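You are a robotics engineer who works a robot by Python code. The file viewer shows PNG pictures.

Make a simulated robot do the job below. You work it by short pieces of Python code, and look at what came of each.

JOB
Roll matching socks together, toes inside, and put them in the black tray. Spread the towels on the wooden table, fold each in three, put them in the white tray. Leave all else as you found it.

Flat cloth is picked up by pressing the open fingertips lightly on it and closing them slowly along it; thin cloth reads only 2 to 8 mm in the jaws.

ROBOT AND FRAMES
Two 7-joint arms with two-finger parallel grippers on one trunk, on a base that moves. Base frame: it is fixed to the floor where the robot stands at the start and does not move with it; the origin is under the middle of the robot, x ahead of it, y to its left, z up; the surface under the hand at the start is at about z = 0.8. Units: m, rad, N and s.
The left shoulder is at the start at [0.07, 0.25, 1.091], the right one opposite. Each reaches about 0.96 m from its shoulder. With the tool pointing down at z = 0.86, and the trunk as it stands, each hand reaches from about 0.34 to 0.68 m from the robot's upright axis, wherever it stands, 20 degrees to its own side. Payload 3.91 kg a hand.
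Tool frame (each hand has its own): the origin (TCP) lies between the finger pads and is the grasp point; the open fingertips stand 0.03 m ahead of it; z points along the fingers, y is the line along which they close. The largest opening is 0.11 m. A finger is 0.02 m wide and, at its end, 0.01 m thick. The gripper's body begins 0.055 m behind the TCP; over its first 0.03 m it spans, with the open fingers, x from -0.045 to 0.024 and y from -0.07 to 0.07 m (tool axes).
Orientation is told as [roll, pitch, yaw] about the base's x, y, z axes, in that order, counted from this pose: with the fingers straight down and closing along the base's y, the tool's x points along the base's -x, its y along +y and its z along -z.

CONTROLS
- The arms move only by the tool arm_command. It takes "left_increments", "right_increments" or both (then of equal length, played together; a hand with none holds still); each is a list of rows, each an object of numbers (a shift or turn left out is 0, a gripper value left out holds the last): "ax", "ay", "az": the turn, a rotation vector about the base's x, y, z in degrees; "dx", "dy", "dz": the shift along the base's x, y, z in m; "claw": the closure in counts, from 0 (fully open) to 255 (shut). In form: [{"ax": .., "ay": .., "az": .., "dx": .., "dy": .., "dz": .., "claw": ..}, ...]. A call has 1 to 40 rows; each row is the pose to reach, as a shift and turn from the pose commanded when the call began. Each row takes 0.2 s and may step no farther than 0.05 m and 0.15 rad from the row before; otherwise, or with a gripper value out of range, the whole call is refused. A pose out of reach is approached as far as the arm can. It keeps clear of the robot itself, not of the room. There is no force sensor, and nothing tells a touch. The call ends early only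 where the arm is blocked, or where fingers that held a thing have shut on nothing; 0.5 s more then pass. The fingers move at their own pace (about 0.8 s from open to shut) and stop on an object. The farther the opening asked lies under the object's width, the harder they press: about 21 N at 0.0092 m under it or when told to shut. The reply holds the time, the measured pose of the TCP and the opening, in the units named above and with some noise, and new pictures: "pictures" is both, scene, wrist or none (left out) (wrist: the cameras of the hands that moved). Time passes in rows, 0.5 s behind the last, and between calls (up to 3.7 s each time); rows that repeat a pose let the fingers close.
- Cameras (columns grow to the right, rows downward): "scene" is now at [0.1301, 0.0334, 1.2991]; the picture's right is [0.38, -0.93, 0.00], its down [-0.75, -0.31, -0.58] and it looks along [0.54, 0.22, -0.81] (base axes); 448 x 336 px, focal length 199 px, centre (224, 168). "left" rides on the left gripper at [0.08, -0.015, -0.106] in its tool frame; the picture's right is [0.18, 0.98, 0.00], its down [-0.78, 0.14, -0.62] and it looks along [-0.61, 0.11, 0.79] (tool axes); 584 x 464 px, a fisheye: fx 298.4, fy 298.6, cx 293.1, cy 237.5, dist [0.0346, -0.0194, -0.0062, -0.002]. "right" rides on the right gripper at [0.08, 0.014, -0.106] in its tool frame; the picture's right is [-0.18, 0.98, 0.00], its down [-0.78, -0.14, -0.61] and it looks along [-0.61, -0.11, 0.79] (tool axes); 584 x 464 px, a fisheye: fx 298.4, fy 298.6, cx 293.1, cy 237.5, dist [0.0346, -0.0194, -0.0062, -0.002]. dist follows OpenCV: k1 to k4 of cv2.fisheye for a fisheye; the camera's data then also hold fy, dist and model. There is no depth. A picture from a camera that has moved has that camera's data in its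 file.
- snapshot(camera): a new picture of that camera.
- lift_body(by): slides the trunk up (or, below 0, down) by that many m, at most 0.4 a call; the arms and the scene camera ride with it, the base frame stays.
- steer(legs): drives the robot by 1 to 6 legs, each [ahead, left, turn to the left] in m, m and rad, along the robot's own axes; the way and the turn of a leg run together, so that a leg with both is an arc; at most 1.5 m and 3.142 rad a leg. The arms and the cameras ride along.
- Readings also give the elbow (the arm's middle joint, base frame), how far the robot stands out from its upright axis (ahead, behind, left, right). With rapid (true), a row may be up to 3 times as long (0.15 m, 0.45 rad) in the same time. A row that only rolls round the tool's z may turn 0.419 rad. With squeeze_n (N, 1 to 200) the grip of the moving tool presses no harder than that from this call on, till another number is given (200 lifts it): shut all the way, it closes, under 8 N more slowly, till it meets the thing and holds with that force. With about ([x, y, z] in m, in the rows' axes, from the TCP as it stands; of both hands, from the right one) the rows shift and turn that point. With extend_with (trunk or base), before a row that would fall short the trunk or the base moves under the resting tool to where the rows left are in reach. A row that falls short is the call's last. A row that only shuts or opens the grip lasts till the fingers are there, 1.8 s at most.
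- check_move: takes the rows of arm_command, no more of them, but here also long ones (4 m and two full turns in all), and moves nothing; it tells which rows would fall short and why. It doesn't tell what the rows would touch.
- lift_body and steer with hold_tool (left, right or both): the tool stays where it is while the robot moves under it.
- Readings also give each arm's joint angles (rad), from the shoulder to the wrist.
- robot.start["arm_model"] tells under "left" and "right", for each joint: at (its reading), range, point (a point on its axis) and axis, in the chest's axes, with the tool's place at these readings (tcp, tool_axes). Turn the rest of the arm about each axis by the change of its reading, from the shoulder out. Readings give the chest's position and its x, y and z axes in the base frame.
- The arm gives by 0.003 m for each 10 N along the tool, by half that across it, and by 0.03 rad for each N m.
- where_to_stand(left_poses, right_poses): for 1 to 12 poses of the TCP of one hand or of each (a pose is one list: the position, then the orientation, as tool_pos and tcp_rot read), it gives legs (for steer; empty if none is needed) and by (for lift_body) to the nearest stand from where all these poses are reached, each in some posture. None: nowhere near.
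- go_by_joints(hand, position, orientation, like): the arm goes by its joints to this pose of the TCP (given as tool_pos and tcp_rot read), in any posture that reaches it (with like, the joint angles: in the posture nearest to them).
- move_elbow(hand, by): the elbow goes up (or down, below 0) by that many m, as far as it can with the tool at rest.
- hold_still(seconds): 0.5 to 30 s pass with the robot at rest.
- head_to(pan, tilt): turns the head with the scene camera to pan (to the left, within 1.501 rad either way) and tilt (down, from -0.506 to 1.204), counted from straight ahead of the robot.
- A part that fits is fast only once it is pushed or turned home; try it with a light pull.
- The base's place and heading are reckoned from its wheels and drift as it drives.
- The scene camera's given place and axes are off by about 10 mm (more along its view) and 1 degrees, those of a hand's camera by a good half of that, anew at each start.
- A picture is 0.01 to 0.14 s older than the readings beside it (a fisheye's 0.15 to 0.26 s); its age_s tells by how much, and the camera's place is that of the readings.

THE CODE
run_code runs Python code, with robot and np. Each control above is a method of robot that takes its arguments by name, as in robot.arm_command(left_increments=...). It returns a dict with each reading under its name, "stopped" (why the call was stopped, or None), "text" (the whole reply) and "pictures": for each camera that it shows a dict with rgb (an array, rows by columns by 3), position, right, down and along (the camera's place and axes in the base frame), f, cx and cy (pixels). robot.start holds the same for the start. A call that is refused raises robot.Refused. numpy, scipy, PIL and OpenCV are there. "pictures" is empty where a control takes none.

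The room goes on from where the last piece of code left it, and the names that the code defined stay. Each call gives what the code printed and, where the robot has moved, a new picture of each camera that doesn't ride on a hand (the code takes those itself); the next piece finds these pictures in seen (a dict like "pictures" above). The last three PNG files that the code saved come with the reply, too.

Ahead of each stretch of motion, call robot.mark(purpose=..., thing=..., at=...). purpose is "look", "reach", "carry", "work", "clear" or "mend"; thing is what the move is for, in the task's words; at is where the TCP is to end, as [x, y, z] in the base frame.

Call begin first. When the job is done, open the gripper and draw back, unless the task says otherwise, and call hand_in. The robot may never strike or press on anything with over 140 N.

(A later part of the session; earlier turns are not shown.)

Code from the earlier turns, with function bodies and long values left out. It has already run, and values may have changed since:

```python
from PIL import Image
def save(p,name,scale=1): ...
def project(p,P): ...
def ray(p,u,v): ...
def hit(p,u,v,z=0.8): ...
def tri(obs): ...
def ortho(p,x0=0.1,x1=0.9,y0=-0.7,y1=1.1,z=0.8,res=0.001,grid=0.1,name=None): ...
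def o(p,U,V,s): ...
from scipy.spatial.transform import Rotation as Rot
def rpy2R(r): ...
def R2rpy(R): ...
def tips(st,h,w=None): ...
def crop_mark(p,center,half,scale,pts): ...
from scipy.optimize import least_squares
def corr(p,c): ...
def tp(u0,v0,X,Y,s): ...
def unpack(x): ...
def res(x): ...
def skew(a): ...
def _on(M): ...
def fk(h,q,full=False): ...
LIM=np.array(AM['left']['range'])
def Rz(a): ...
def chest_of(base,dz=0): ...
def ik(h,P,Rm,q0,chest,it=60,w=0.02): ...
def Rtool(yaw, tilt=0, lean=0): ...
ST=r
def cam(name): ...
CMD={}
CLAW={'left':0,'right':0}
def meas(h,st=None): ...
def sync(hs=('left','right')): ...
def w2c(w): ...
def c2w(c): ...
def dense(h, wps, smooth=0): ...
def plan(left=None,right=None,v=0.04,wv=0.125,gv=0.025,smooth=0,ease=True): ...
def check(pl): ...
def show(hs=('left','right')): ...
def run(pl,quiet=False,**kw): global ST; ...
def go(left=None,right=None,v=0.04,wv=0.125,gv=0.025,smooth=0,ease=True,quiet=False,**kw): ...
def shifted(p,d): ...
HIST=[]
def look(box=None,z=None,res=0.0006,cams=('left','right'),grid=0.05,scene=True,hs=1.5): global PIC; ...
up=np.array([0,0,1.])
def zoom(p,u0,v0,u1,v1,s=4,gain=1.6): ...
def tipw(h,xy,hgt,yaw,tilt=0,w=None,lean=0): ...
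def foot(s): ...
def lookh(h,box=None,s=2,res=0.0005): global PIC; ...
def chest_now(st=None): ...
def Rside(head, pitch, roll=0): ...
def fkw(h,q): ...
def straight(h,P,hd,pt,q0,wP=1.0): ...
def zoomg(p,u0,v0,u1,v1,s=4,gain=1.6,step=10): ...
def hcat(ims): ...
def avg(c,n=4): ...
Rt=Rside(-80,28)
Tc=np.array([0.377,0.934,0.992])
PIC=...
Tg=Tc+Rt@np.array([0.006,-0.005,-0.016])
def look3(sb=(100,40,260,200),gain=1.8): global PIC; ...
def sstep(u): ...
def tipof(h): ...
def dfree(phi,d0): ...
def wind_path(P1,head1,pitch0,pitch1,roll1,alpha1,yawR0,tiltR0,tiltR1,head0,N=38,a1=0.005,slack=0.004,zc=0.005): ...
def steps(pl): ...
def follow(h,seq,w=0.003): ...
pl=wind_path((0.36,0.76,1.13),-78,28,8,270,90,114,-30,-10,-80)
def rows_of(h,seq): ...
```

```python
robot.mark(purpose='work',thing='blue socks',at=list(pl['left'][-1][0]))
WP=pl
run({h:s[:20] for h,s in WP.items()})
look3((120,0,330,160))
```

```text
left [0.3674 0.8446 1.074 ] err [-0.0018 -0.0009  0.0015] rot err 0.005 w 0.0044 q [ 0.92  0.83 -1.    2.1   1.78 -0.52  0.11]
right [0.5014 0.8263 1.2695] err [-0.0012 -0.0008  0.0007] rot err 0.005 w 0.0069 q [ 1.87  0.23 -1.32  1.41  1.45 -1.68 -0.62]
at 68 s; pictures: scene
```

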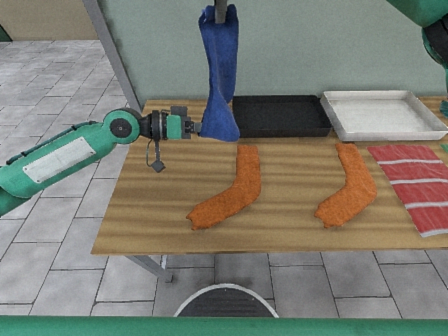

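View /workdir/runs/start0/z.png

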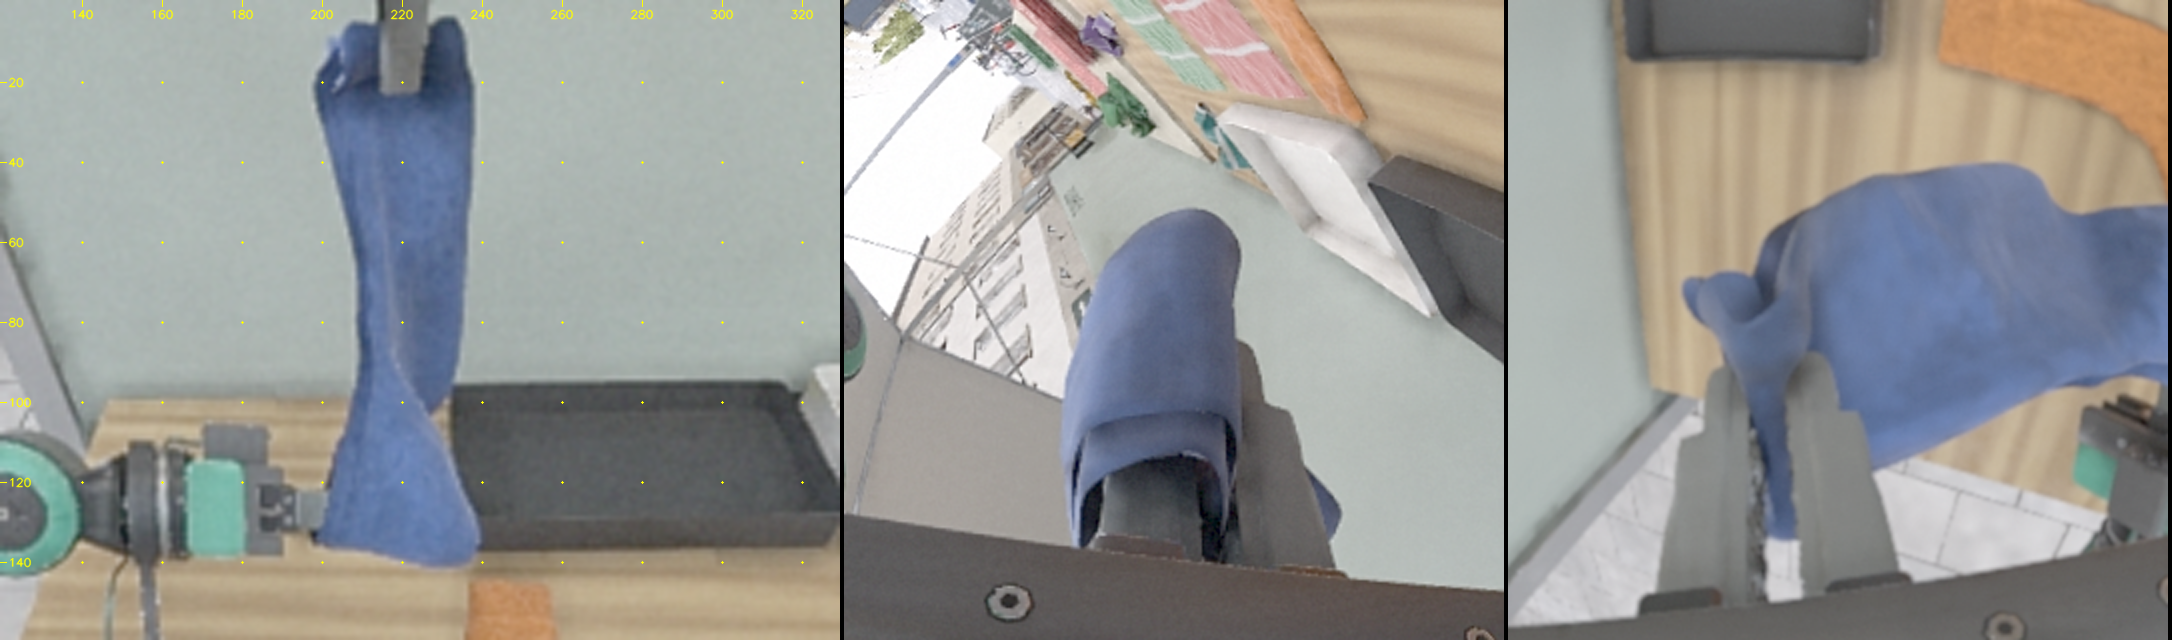

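```python
def look3(sb=(100,40,260,200),gain=1.8,lb=(130,0,430,320),rb=(200,0,540,320)):
    global PIC
    PIC={c:avg(c,2) for c in('scene','left','right')}; HIST.append((ST,PIC))
    s=int(680//(sb[2]-sb[0]))
    Image.fromarray(hcat([zoomg(PIC['scene'],*sb,s,gain,20),zoom(PIC['left'],*lb,2,gain),zoom(PIC['right'],*rb,2,gain)])).save('z.png')
run({h:s[20:] for h,s in WP.items()})
look3((180,20,310,160))
```

```text
left [0.3584 0.7589 1.1317] err [-0.0016 -0.0011  0.0017] rot err 0.007 w 0.0046 q [ 1.11  0.64 -1.12  2.11  1.37 -0.46 -1.61]
right [0.5182 0.7803 1.1752] err [-0.0013 -0.0012  0.0012] rot err 0.005 w 0.0069 q [ 1.74  0.28 -1.36  1.35  1.54 -1.74 -0.7 ]
at 73 s; pictures: scene, z.png
```

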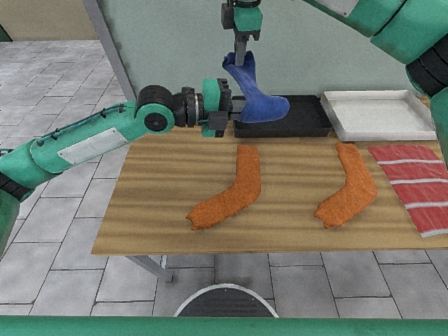

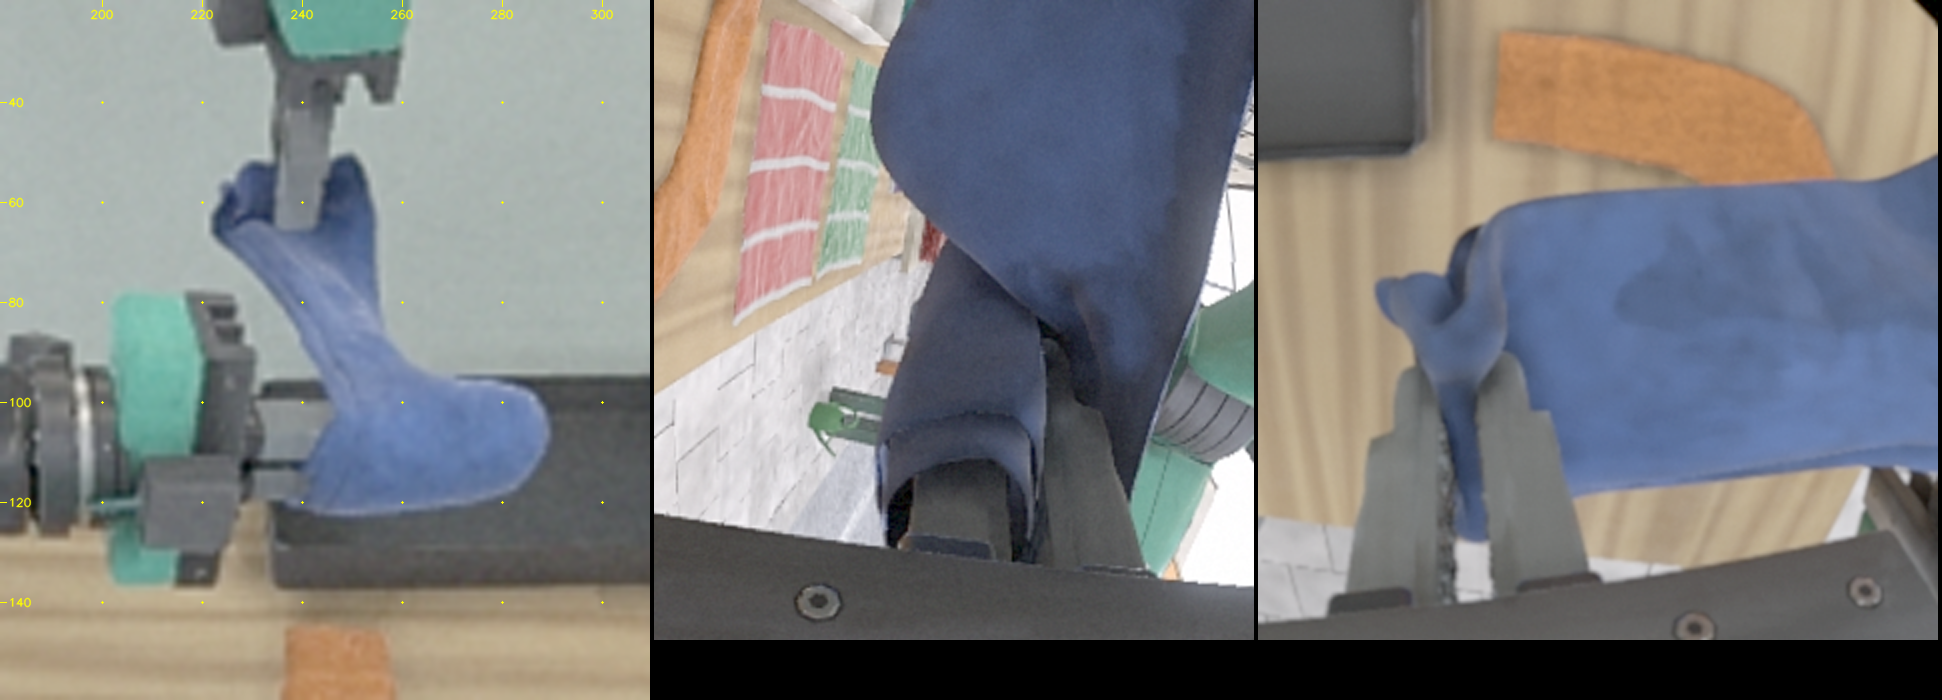

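```python
def jpath(h,q1,n=8):
    q0=np.array(ST[h+'_joint angles']); P0,Rm0,_=fkw(h,q0); out=[];tot=0;prev=Rm0
    for u in np.linspace(0,1,n+1):
        P,Rm,pts=fkw(h,q0+(q1-q0)*u); tot+=np.degrees(Rot.from_matrix(prev.T@Rm).as_rotvec()[2]); prev=Rm
        print((P-P0).round(3),'head %.0f pitch %.0f roll %.0f'%(np.degrees(np.arctan2(Rm[1,2],Rm[0,2])),-np.degrees(np.arcsin(Rm[2,2])),tot),'elbow',pts[3].round(2))
def straight2(h,P,pitch,q0,q5,q7,q6=0.0):
    def f(x):
        p,Rm,_=fkw(h,np.r_[x,q5,q6,q7]); return np.r_[(p-P),0.3*(-np.arcsin(Rm[2,2])-np.radians(pitch))]
    s=least_squares(f,q0[:4],bounds=(LIM[:4,0]+0.05,LIM[:4,1]-0.05)); return np.r_[s.x,q5,q6,q7]
q0=np.array(ST['left_joint angles']); Pm=fkw('left',q0)[0]; print(Pm,meas('left')[0])
fd=tipof('right')-CMD['left'][0]; fd[2]=0; fd/=np.linalg.norm(fd); print(fd)
q1=straight2('left',Pm+np.array([0.978,0.208,0])*0.040,6,q0,0.95,-2.9); print(q1); jpath('left',q1)
```

```text
[0.3549 0.7569 1.1332] [0.3584 0.7589 1.1317]
[0.9907 0.136  0.    ]
[ 1.5856  0.7045 -1.6895  2.0262  0.95    0.     -2.9   ]
[0. 0. 0.] head -78 pitch 8 roll 0 elbow [0.22 1.28 1.05]
[ 0.006 -0.004  0.   ] head -77 pitch 8 roll 13 elbow [0.22 1.28 1.07]
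[ 0.012 -0.006  0.   ] head -76 pitch 8 roll 27 elbow [0.23 1.29 1.09]
[ 0.017 -0.007  0.001] head -75 pitch 7 roll 41 elbow [0.23 1.29 1.1 ]
[ 0.022 -0.006  0.001] head -75 pitch 7 roll 54 elbow [0.24 1.29 1.12]
[ 0.027 -0.005  0.001] head -75 pitch 7 roll 68 elbow [0.24 1.29 1.14]
[ 0.031 -0.002  0.001] head -75 pitch 6 roll 82 elbow [0.24 1.29 1.16]
[0.035 0.003 0.   ] head -75 pitch 6 roll 96 elbow [0.24 1.3  1.17]
[0.039 0.008 0.   ] head -76 pitch 6 roll 109 elbow [0.24 1.3  1.19]
at 73 s; pictures: none, as the robot has not moved
```

```python
def gojoints(h,q1):
    global ST
    q0=np.array(ST[h+'_joint angles']); off=meas(h)[0]-fkw(h,q0)[0]
    P,Rm,_=fkw(h,q1)
    r=robot.go_by_joints(hand=h,position=[float(x) for x in P+off],orientation=[float(x) for x in R2rpy(Rm)],like=[float(x) for x in q1])
    t=ST['time']; ST=r; sync([h]); print('stopped',r['stopped'],'took',r['time']-t); show([h])
q1=straight2('left',Pm+np.array([0.978,0.208,0])*0.044,6,q0,0.95,-2.9)
robot.mark(purpose='work',thing='blue socks',at=list(fkw('left',q1)[0]))
gojoints('left',q1)
look3((180,10,310,150))
```

```text
stopped None took 2.200000000000003
left [0.4008 0.7683 1.1315] err [0. 0. 0.] rot err 0.000 w 0.0046 q [ 1.58  0.7  -1.69  2.02  0.75 -0.01 -2.71]
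at 76 s; pictures: scene, z.png
```

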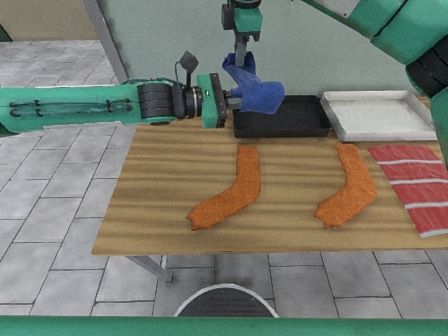

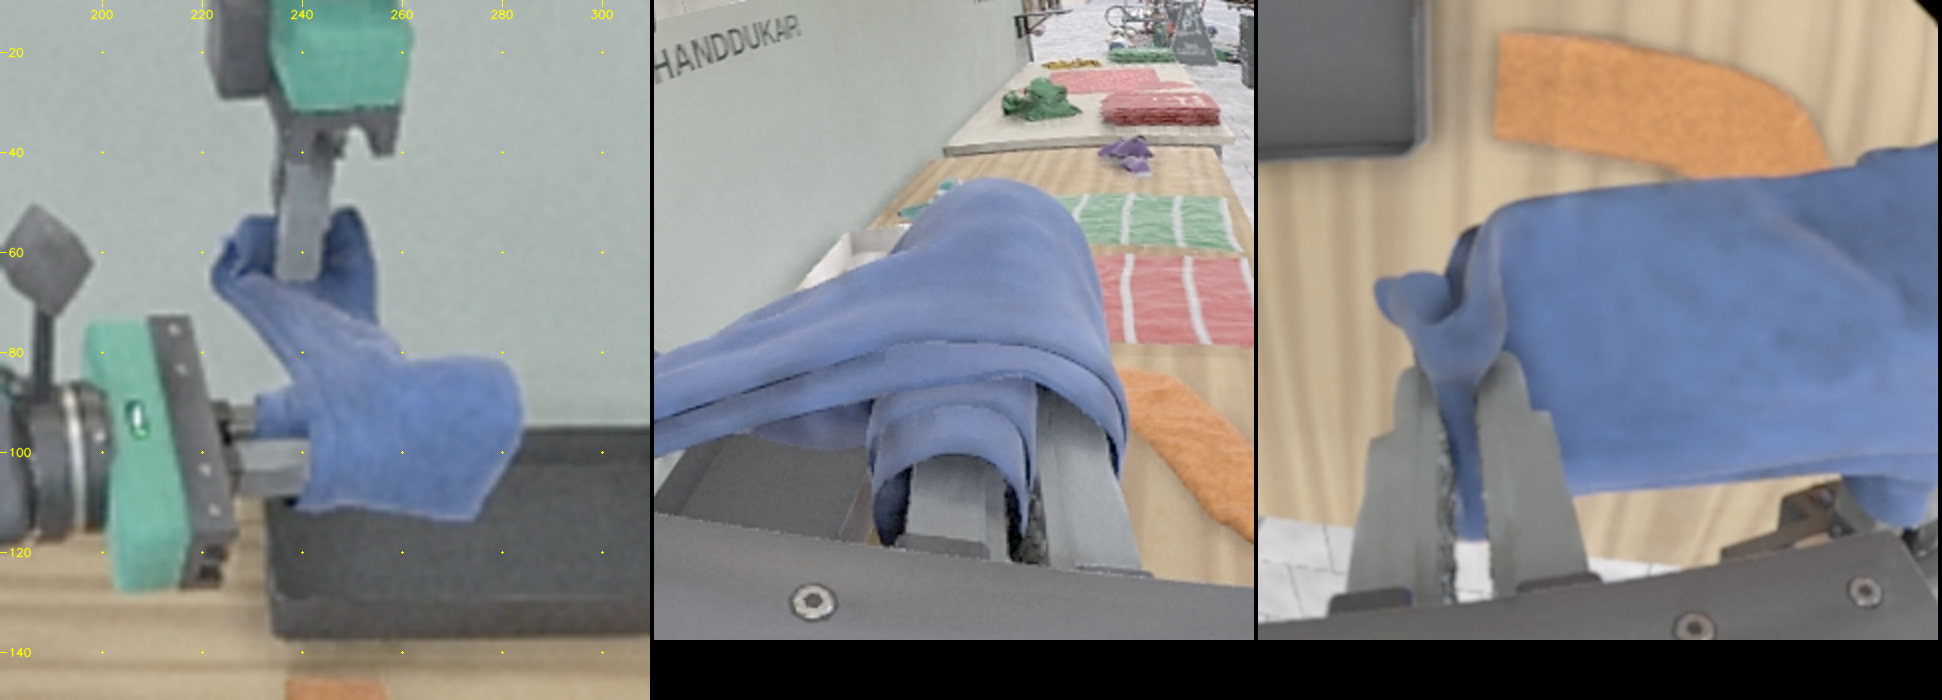

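```python
PL,RL=CMD['left']; PR,RR=CMD['right']
fd=tipof('right')-PL; print(fd, RL[:,2]@fd); fdir=np.cross(RL[:,2],[0,0,-1.]); fdir/=np.linalg.norm(fdir); fdir*=np.sign(fdir[0]); print(fdir,fdir@fd)
def rollrows(tot,N,feed):
    L=[];Rr=[]
    for u in np.arange(1,N+1)/N:
        L.append((PL,RL@Rot.from_euler('z',tot*u,degrees=True).as_matrix(),0.0)); Rr.append((PR-fdir*feed*u,RR,0.0))
    return {'left':L,'right':Rr}
for tot,N,feed in[(140,14,0.058),(210,14,0.058),(210,14,0.0)]:
    print(tot,check(rollrows(tot,N,feed)))
```

```text
[0.1238 0.0143 0.013 ] 0.016373599883316527
[0.9668 0.2557 0.    ] 0.12337308052109792
140 every row is in reach
210 every row is in reach
210 every row is in reach
at 76 s; pictures: scene
```

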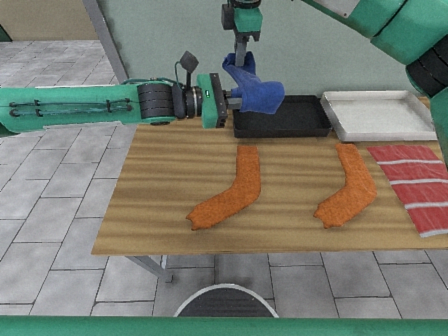

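```python
L=[];Rr=[]; N=16; wts=np.ones(N); wts[0]=wts[-1]=0.5; us=np.cumsum(wts)/wts.sum(); aL=RL[:,2]
for u in us:
    L.append((PL,RL@Rot.from_euler('z',210*u,degrees=True).as_matrix(),0.0))
    f=min(0.087*u,0.064); rel=u>0.70
    Rr.append((PR-fdir*f-aL*0.004*min(1,u/0.5)+(up*0.04+fdir*0.012+aL*0.02)*sstep((u-0.78)/0.22),RR,0.04 if rel else 0.0))
pl={'left':L,'right':Rr}; c=check(pl); print(c)
robot.mark(purpose='work',thing='blue socks',at=list(PL))
if 'every row' in c:
    run(pl); look3((180,10,310,150))
```

```text
every row is in reach
left [0.4007 0.768  1.1312] err [-0.0001 -0.0003 -0.0003] rot err 0.007 w 0.0046 q [ 1.59  0.7  -1.7   2.02 -2.58  0.01 -3.03]
right [0.4722 0.7514 1.2127] err [-0.0011 -0.0014  0.0004] rot err 0.003 w 0.0399 q [ 1.83  0.39 -1.38  1.52  1.66 -1.76 -0.63]
at 81 s; pictures: scene, z.png
```

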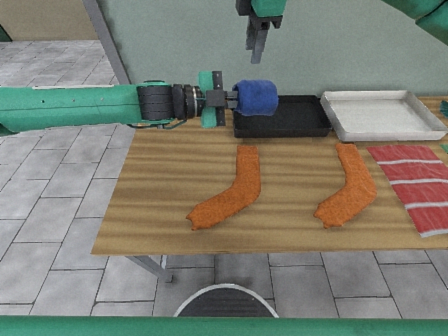

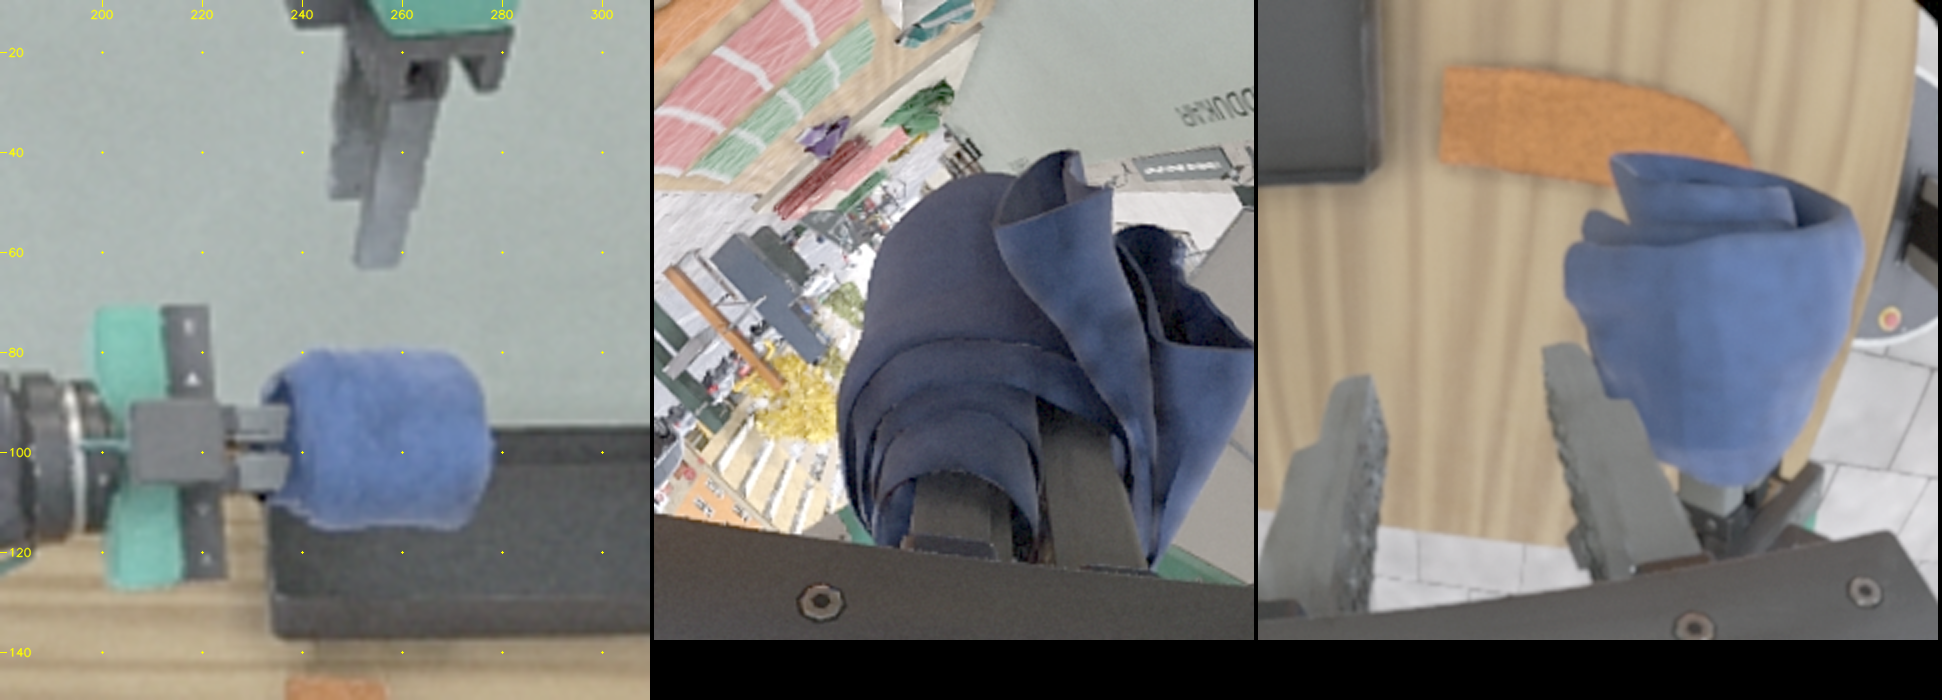

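```python
PL,RL=CMD['left']; aL=RL[:,2]
for a in(0.03,0.04,0.07): print(a,project(PIC['right'],PL+aL*a),project(PIC['scene'],PL+aL*a))
hdL=np.degrees(np.arctan2(aL[1],aL[0])); print(hdL)
Cg=PL+aL*0.042+fdir*0.004
for tl in(20,10,0):
    Rg=Rtool(hdL+180,tl,4); Pg=Cg-Rg[:,2]*0.006
    pl=plan(right=[(Pg-Rg[:,2]*0.075,Rg,0.10),(Pg,Rg,0.10)],v=0.025,gv=0.03,smooth=8); c=check(pl); print(tl,c)
    if 'every row' in c: break
```

```text
0.03 [422.1785 150.3562] [257.0536  95.33  ]
0.04 [421.3037 135.2706] [261.0762  95.1105]
0.07 [417.1358  87.8326] [272.91    94.4649]
-75.18371399906404
20 every row is in reach
at 81 s; pictures: scene
```

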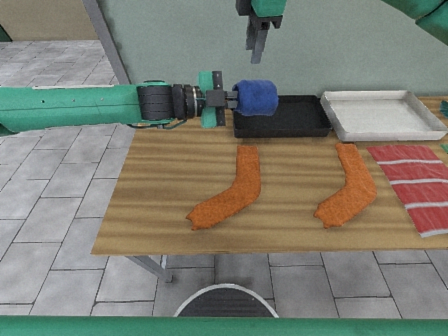

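```python
robot.mark(purpose='reach',thing='roll of blue socks',at=list(Pg))
run(pl)
pl=plan(right=[(None,None,0.0)],gv=0.02,ease=False); pl['right']+=[pl['right'][-1]]*2
run(pl,squeeze_n=6)
look3((180,10,310,150),rb=(130,0,470,320))
```

```text
right [0.4162 0.7266 1.1334] err [-0.0012 -0.0025  0.0007] rot err 0.005 w 0.1004 q [ 1.9   0.41 -1.73  1.48  2.17 -1.76 -0.74]
right [0.4155 0.7274 1.1338] err [-0.0019 -0.0017  0.0011] rot err 0.011 w 0.0489 q [ 1.89  0.4  -1.72  1.47  2.17 -1.77 -0.74]
at 88 s; pictures: scene, z.png
```

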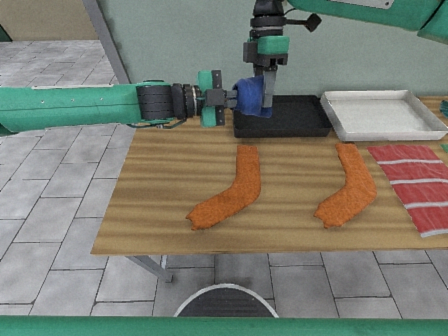

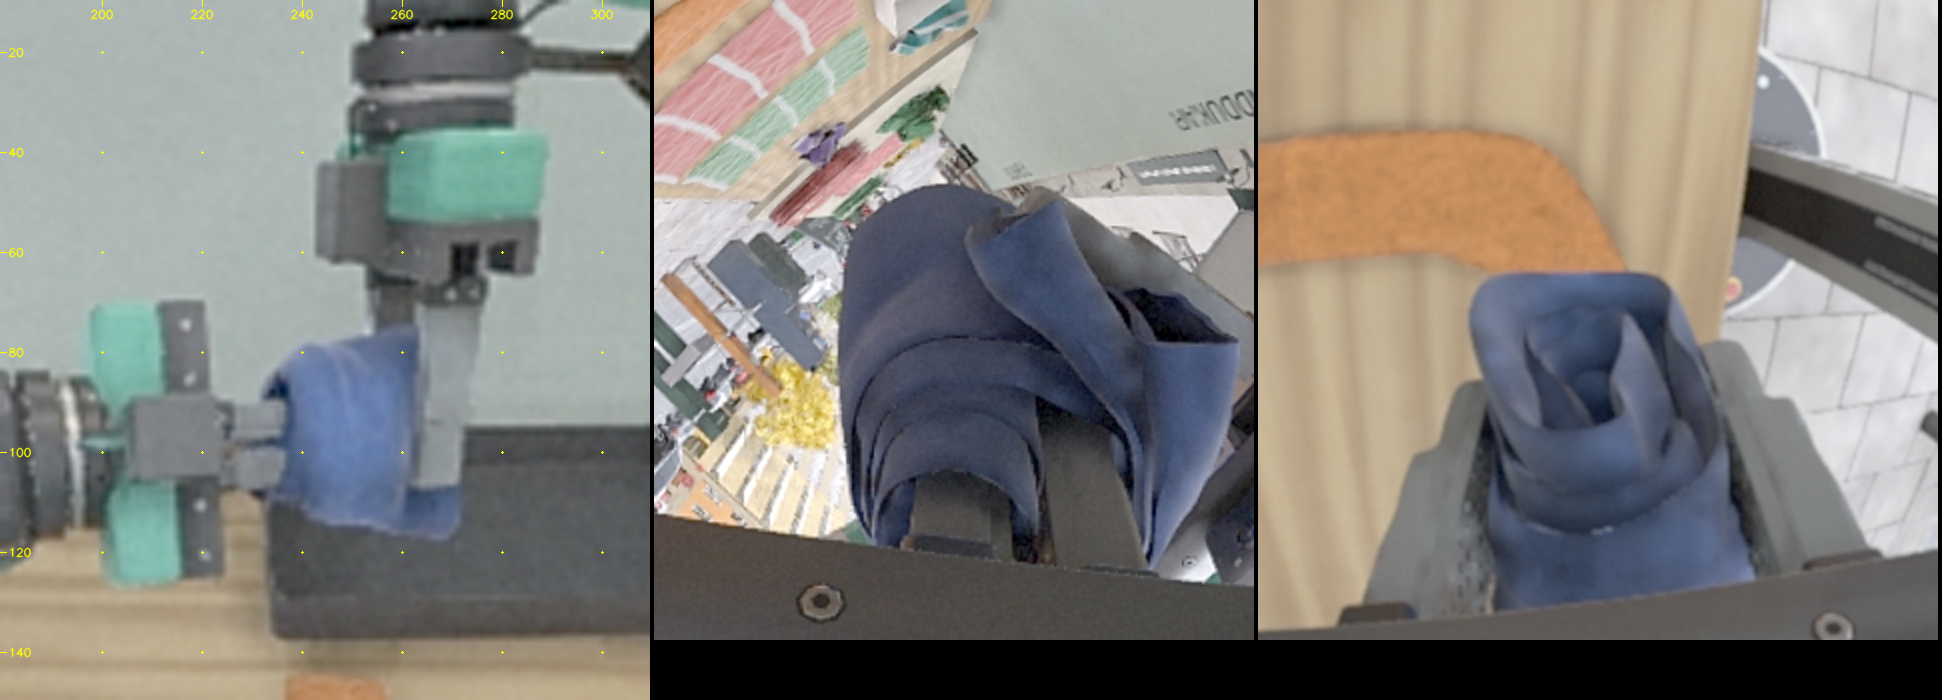

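```python
r=robot.snapshot(camera='right'); print(r.get('right_gripper_width'))
pl=plan(left=[(PL,None,0.009),(PL-aL*0.04,None,0.009)],v=0.015,gv=0.005,ease=False); c=check(pl); print(c)
robot.mark(purpose='clear',thing='roll of blue socks',at=list(PL-aL*0.11))
if 'every row' in c:
    run(pl); show(['right']); look3((170,10,300,150),rb=(130,0,470,320))
```

```text
None
every row is in reach
STOPPED stopped in row 5 (right hand): the held thing left the tool; the commanded pose is now the measured one
time: 90.4
left_tool_pos: [0.3907, 0.8065, 1.1362]
left_tcp_rot: [1.427, -0.705, -2.793]
left_gripper_width: 0.0082
left_joint angles: [1.658, 0.805, -1.761, 2.077, -2.578, -0.061, -3.014]
left_elbow: [0.2079, 1.3321, 1.2121]
right_tool_pos: [0.4168, 0.728, 1.1331]
right_tcp_rot: [0.353, -0.068, 1.808]
right_gripper_width: 0.0317
right_joint angles: [1.901, 0.401, -1.735, 1.473, 2.176, -1.759, -0.742]
right_elbow: [0.2773, 0.4191, 1.308]
left joints allow a turn about the tool's z of: [0.175, -6.283]
trunk travel left (down, up): [-0.625, 0.315]
robot x, y, heading: [-0.1475, 0.81, 0.002]
stands out: [0.7, 0.29, 0.6, 0.46]
chest position: [-0.1457, 0.8065, 1.1894]
chest axes: [[1.0, 0.0038, -0.0044], [-0.0038, 1.0, -0.0005], [0.0044, 0.0005, 1.0]]
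head pan, tilt: [0.0, 0.951]
stopped in row 5 (right hand): the held thing left the tool; the commanded pose is now the measured one
Traceback (most recent call last):
  File "code41", line 6, in <module>
    run(pl); show(['right']); look3((170,10,300,150),rb=(130,0,470,320))
    ~~~^^^^
  File "code8", line 70, in run
    print('STOPPED',r['stopped']); print(r['text']); sync(list(pl)); raise RuntimeError('move fell short')
                                                                     ^^^^^^^^^^^^^^^^^^^^^^^^^^^^^^^^^^^^^
RuntimeError: move fell short
at 91 s; pictures: scene
```

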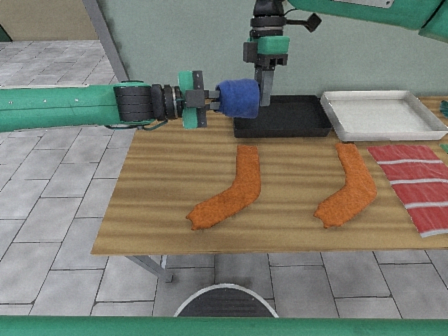

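```python
CLAW['left']=int(round(w2c(0.009)))
look3((170,10,300,150),rb=(130,0,470,320))
```

```text
at 92 s; pictures: z.png
```

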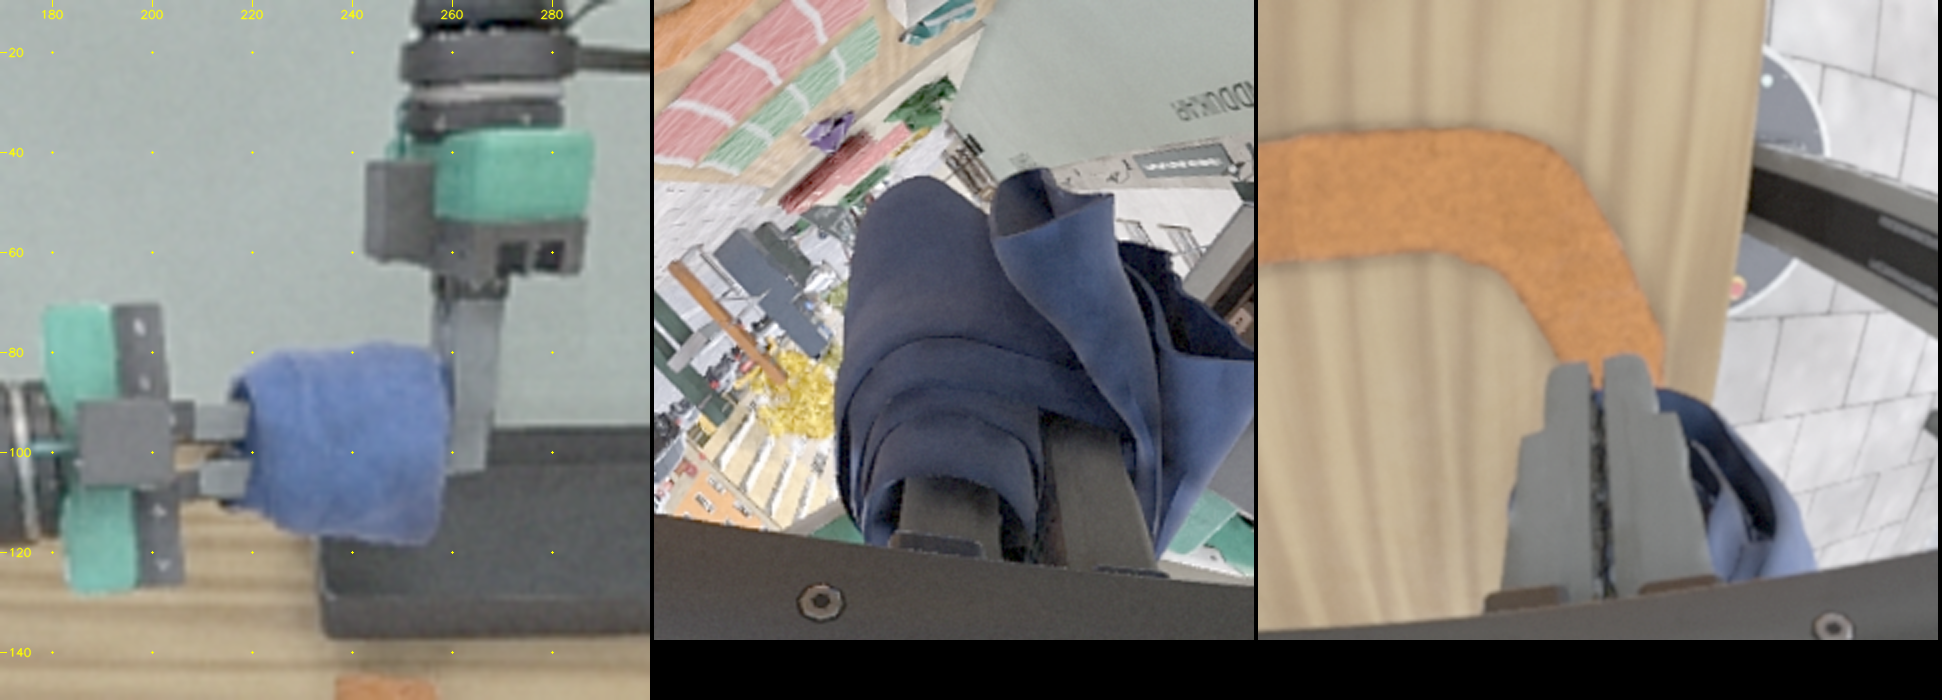

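```python
PL,RL=CMD['left']; aL=RL[:,2]; Rg=CMD['right'][1]
Pg=PL+aL*0.054+fdir*0.002-Rg[:,2]*0.003
robot.mark(purpose='mend',thing='roll of blue socks',at=list(Pg))
pl=plan(right=[(CMD['right'][0],None,0.085),(Pg,None,0.095),(Pg,None,0.0)],v=0.015,gv=0.025,ease=False); pl['right']+=[pl['right'][-1]]*2
run(pl,squeeze_n=20)
look3((170,10,300,150),rb=(130,0,470,320))
```

```text
right [0.4058 0.753  1.1338] err [-0.0014 -0.0021  0.0007] rot err 0.011 w 0.0145 q [ 1.9   0.36 -1.73  1.48  2.2  -1.74 -0.7 ]
at 101 s; pictures: scene, z.png
```

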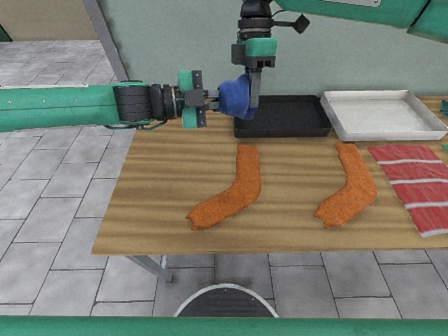

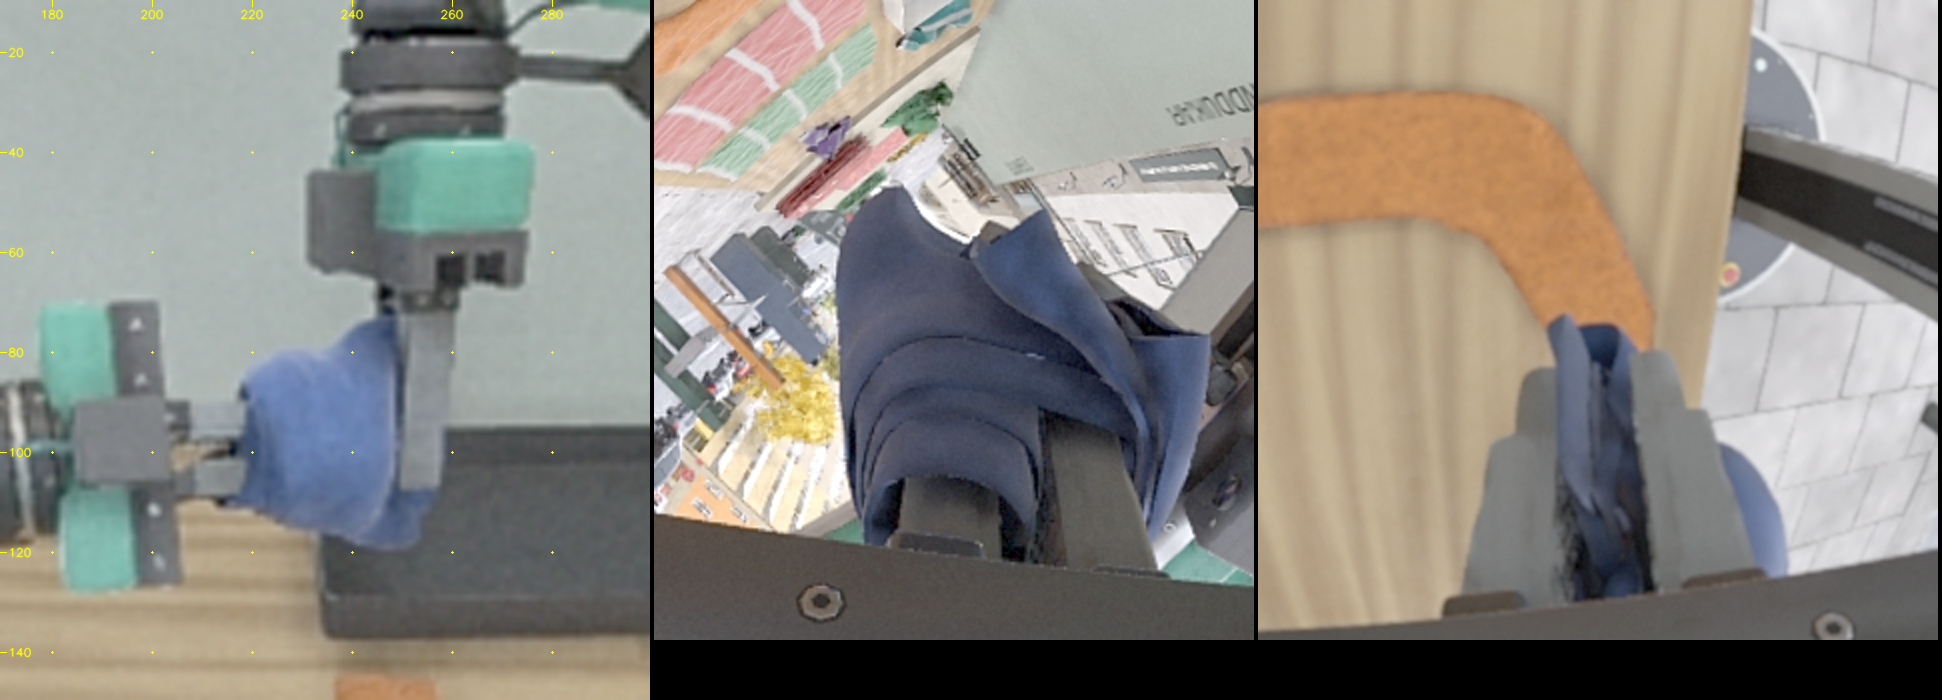

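```python
Ru=RL@Rot.from_euler('z',-20,degrees=True).as_matrix()
robot.mark(purpose='clear',thing='roll of blue socks',at=list(PL-aL*0.11))
pl={'left':[(PL,RL,0.015),(PL,RL,0.015),(PL,RL@Rot.from_euler('z',-10,degrees=True).as_matrix(),0.008),(PL,Ru,0.008),(PL-aL*0.006,Ru,0.008),(PL-aL*0.014,Ru,0.008),(PL-aL*0.022,Ru,0.008)]}
c=check(pl); print(c)
if 'every row' in c:
    try: run(pl)
    finally: show(['right']); look3((160,10,290,150),rb=(130,0,470,320))
```

```text
every row is in reach
left [0.3853 0.8273 1.1385] err [ 0.0001 -0.0004 -0.0001] rot err 0.007 w 0.0078 q [ 1.72  0.85 -1.83  2.1  -2.42 -0.1  -2.81]
right [0.4058 0.7548 1.1332] err [-0.0014 -0.0003  0.0001] rot err 0.010 w 0.0115 q [ 1.9   0.36 -1.73  1.48  2.2  -1.74 -0.7 ]
at 106 s; pictures: scene, z.png
```

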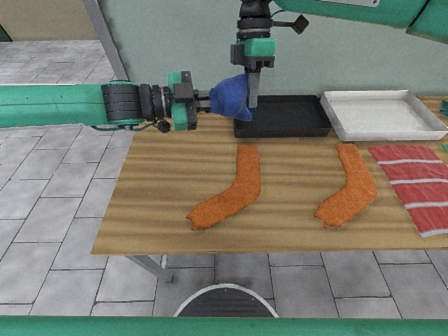

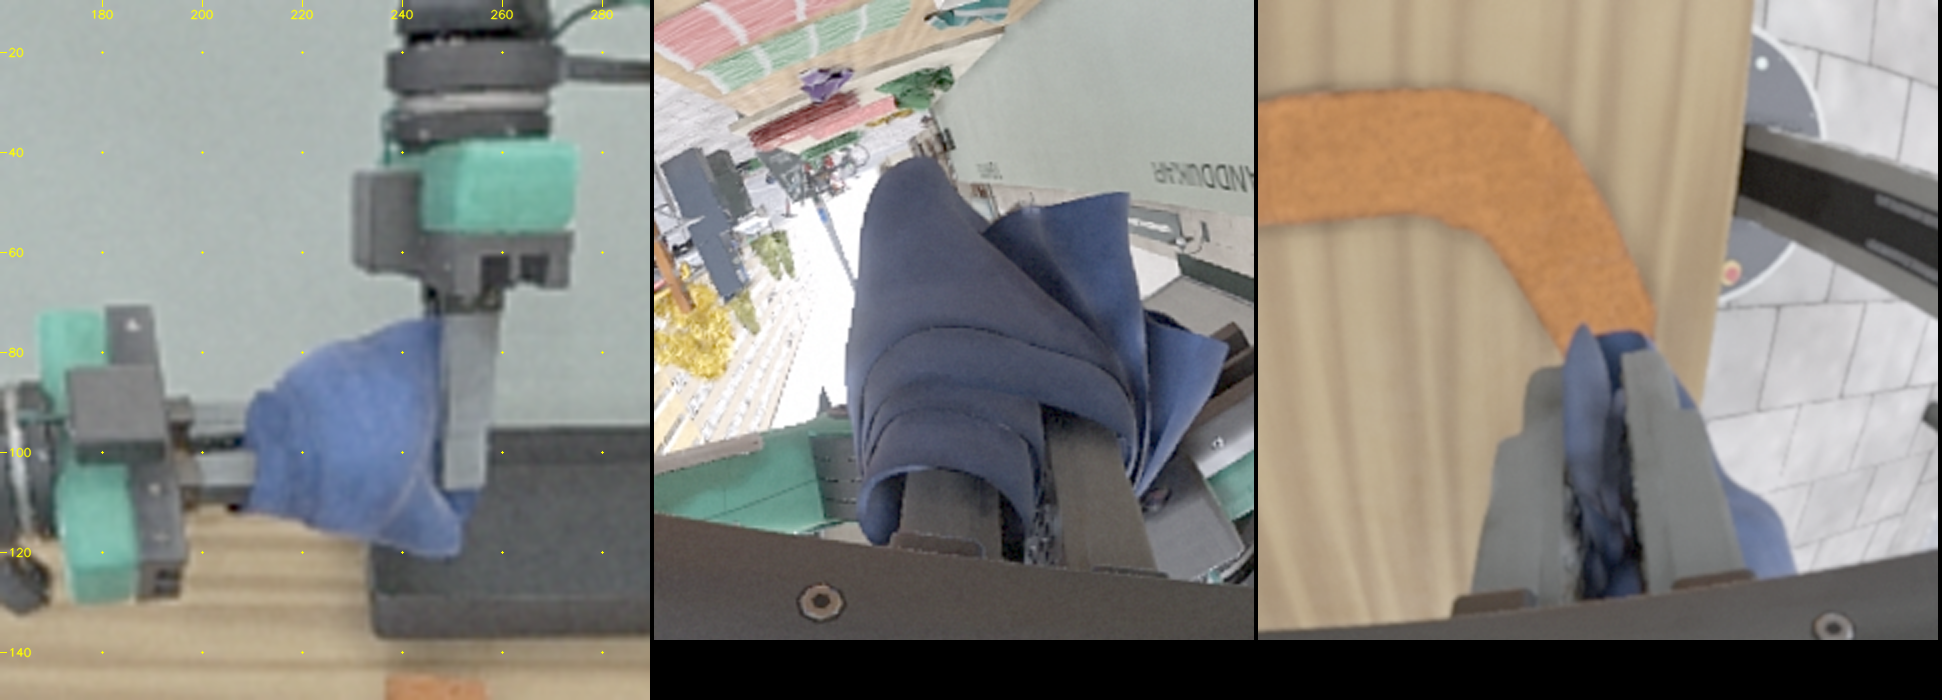

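```python
P1,R1=CMD['left']
robot.mark(purpose='mend',thing='roll of blue socks',at=list(P1))
try: run({'left':[(P1,R1,0.017)]})
finally: show(['right']); look3((160,10,290,150),rb=(130,0,470,320))
```

```text
left [0.3857 0.8274 1.1384] err [ 0.0005 -0.0003 -0.0002] rot err 0.004 w 0.0137 q [ 1.73  0.85 -1.84  2.1  -2.42 -0.11 -2.81]
right [0.4057 0.7549 1.1332] err [-0.0015 -0.0002  0.0001] rot err 0.010 w 0.0115 q [ 1.9   0.36 -1.73  1.48  2.2  -1.74 -0.7 ]
at 110 s; pictures: scene, z.png
```

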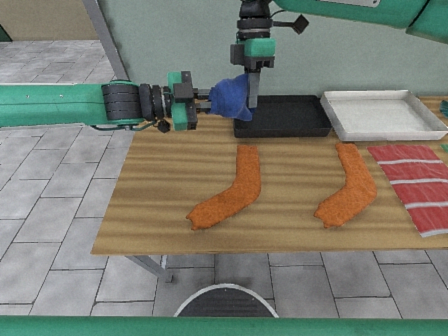

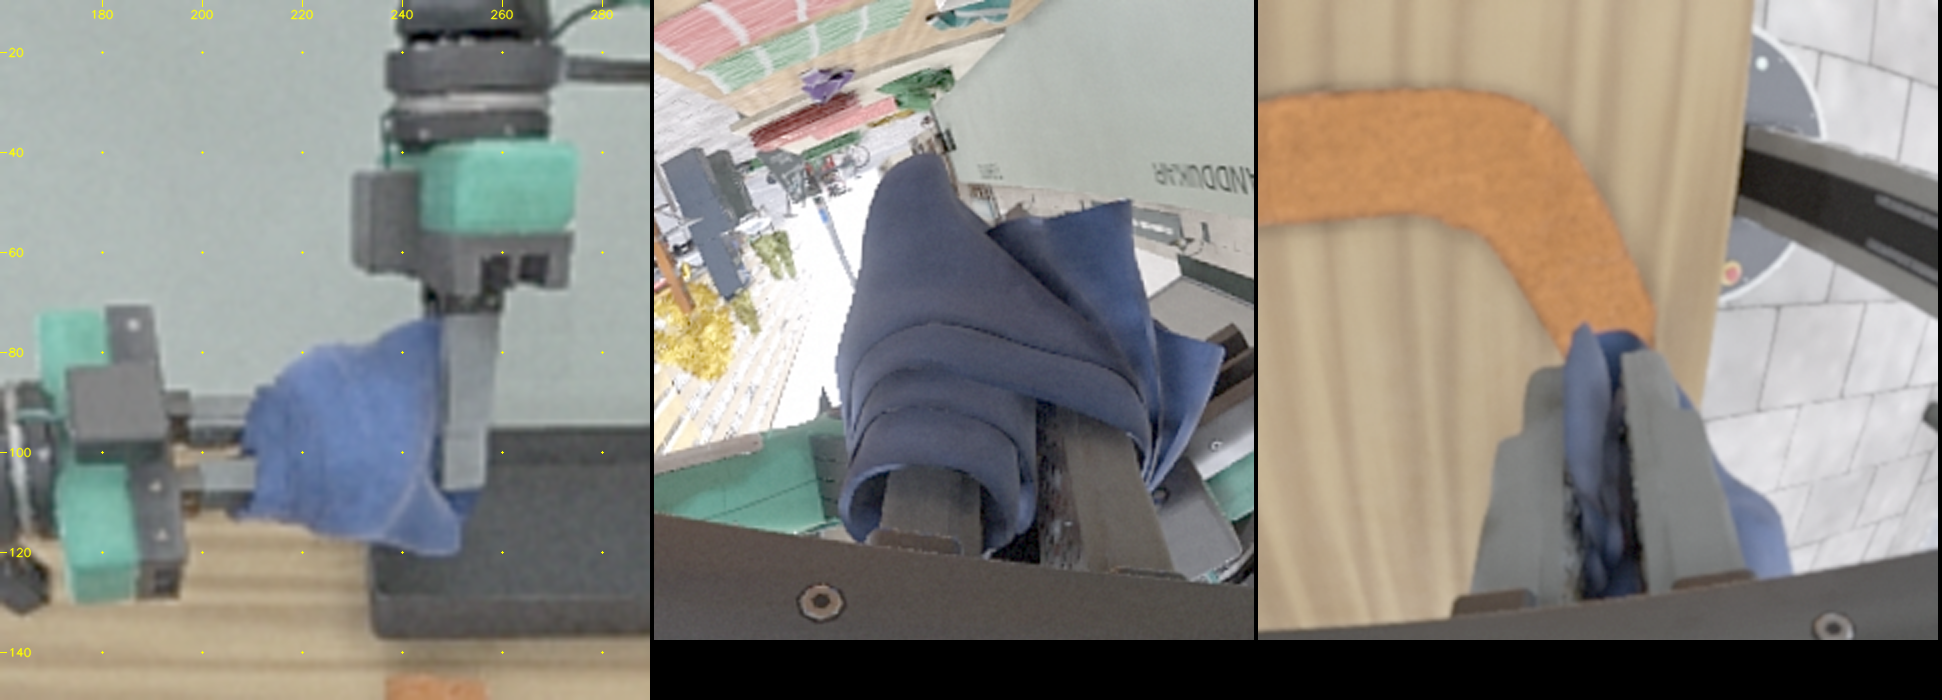

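```python
def rz(a): return Rot.from_euler('z',a,degrees=True).as_matrix()
PRr,RRr=CMD['right']
seq=[(P1,R1,0.0056),(P1,R1@rz(-20),0.0056),(P1,R1@rz(-40),0.0056),(P1-aL*0.003,R1@rz(-20),0.0056),(P1-aL*0.006,R1,0.0056)]
pl={'left':seq,'right':[(PRr,RRr,0.0)]*len(seq)}
c=check(pl); print(c)
if 'every row' in c:
    try: run(pl,squeeze_n=40)
    finally: look3((160,10,290,150),rb=(130,0,470,320))
```

```text
every row is in reach
Traceback (most recent call last):
  File "code46", line 8, in <module>
    try: run(pl,squeeze_n=40)
         ~~~^^^^^^^^^^^^^^^^^
  File "code8", line 65, in run
    r=robot.arm_command(**{h+'_increments':rows_of(h,s[i:i+40]) for h,s in pl.items()},**kw); ST=r
Refused: row 4 steps farther than a row can; nothing moved
at 117 s; pictures: scene, z.png
```

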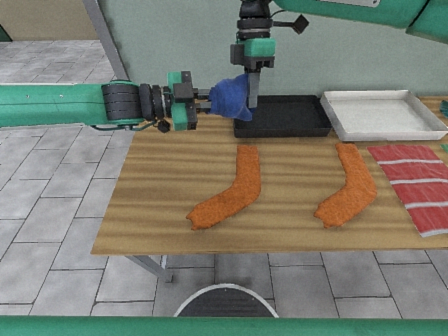

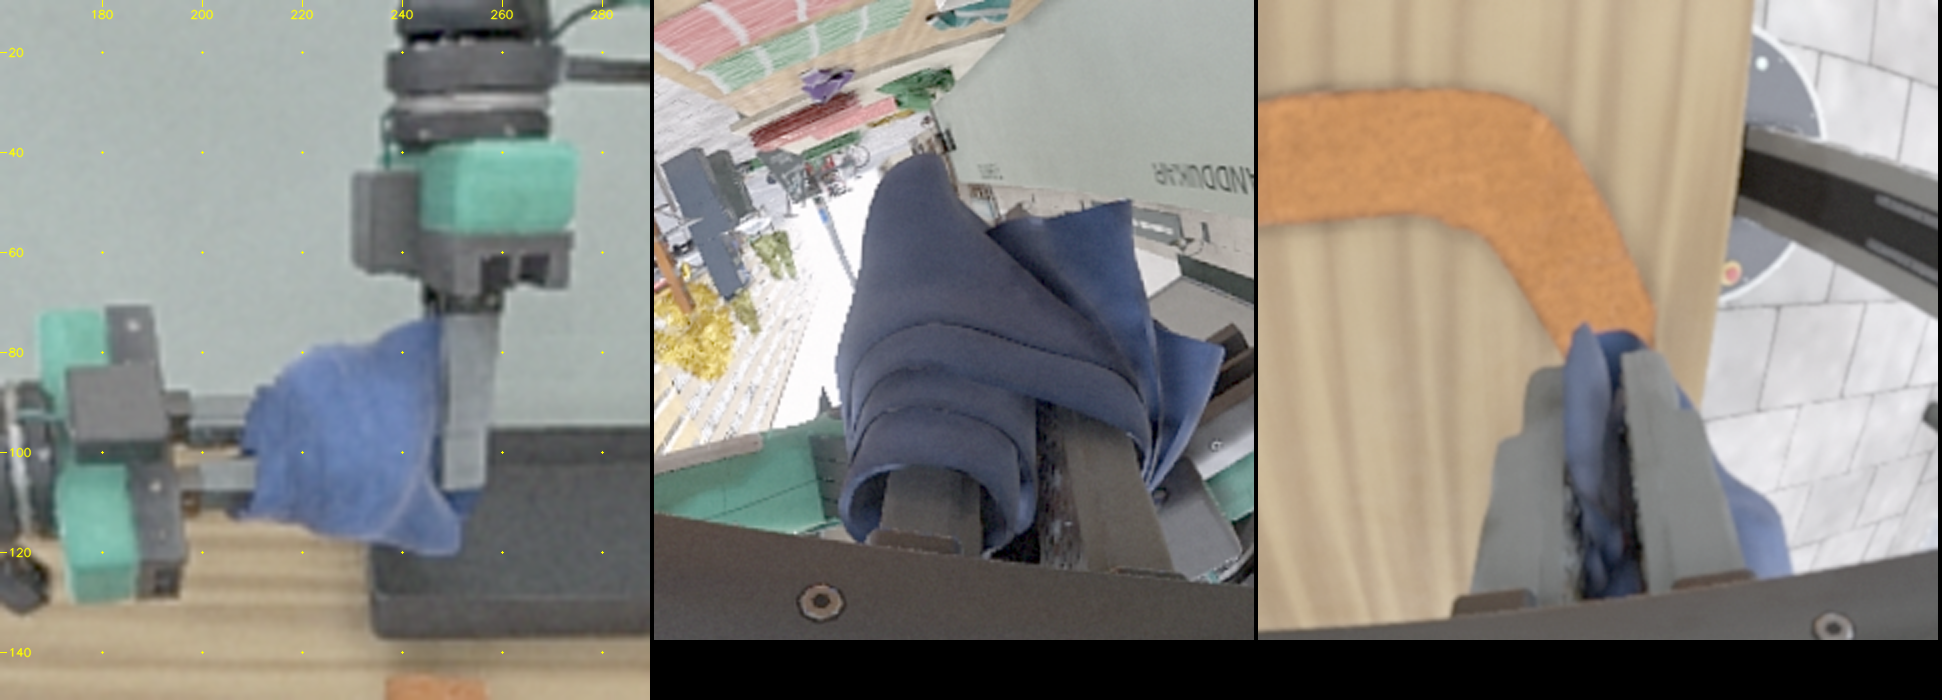

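```python
seq=[(P1,R1,0.0056)]+[(P1,R1@rz(-a),0.0056) for a in(8,16,24,32,39,45)]
pl={'left':seq,'right':[(PRr,RRr,0.0)]*len(seq)}
try: run(pl,squeeze_n=40)
finally: look3((160,10,290,150),rb=(130,0,470,320))
```

```text
left [0.3855 0.8281 1.1388] err [0.0003 0.0004 0.0002] rot err 0.003 w 0.0061 q [ 1.83  0.83 -1.96  2.1  -2.09 -0.17 -2.32]
right [0.4067 0.7536 1.1339] err [-0.0005 -0.0015  0.0008] rot err 0.001 w 0.0105 q [ 1.9   0.36 -1.73  1.48  2.19 -1.74 -0.69]
at 126 s; pictures: scene, z.png
```

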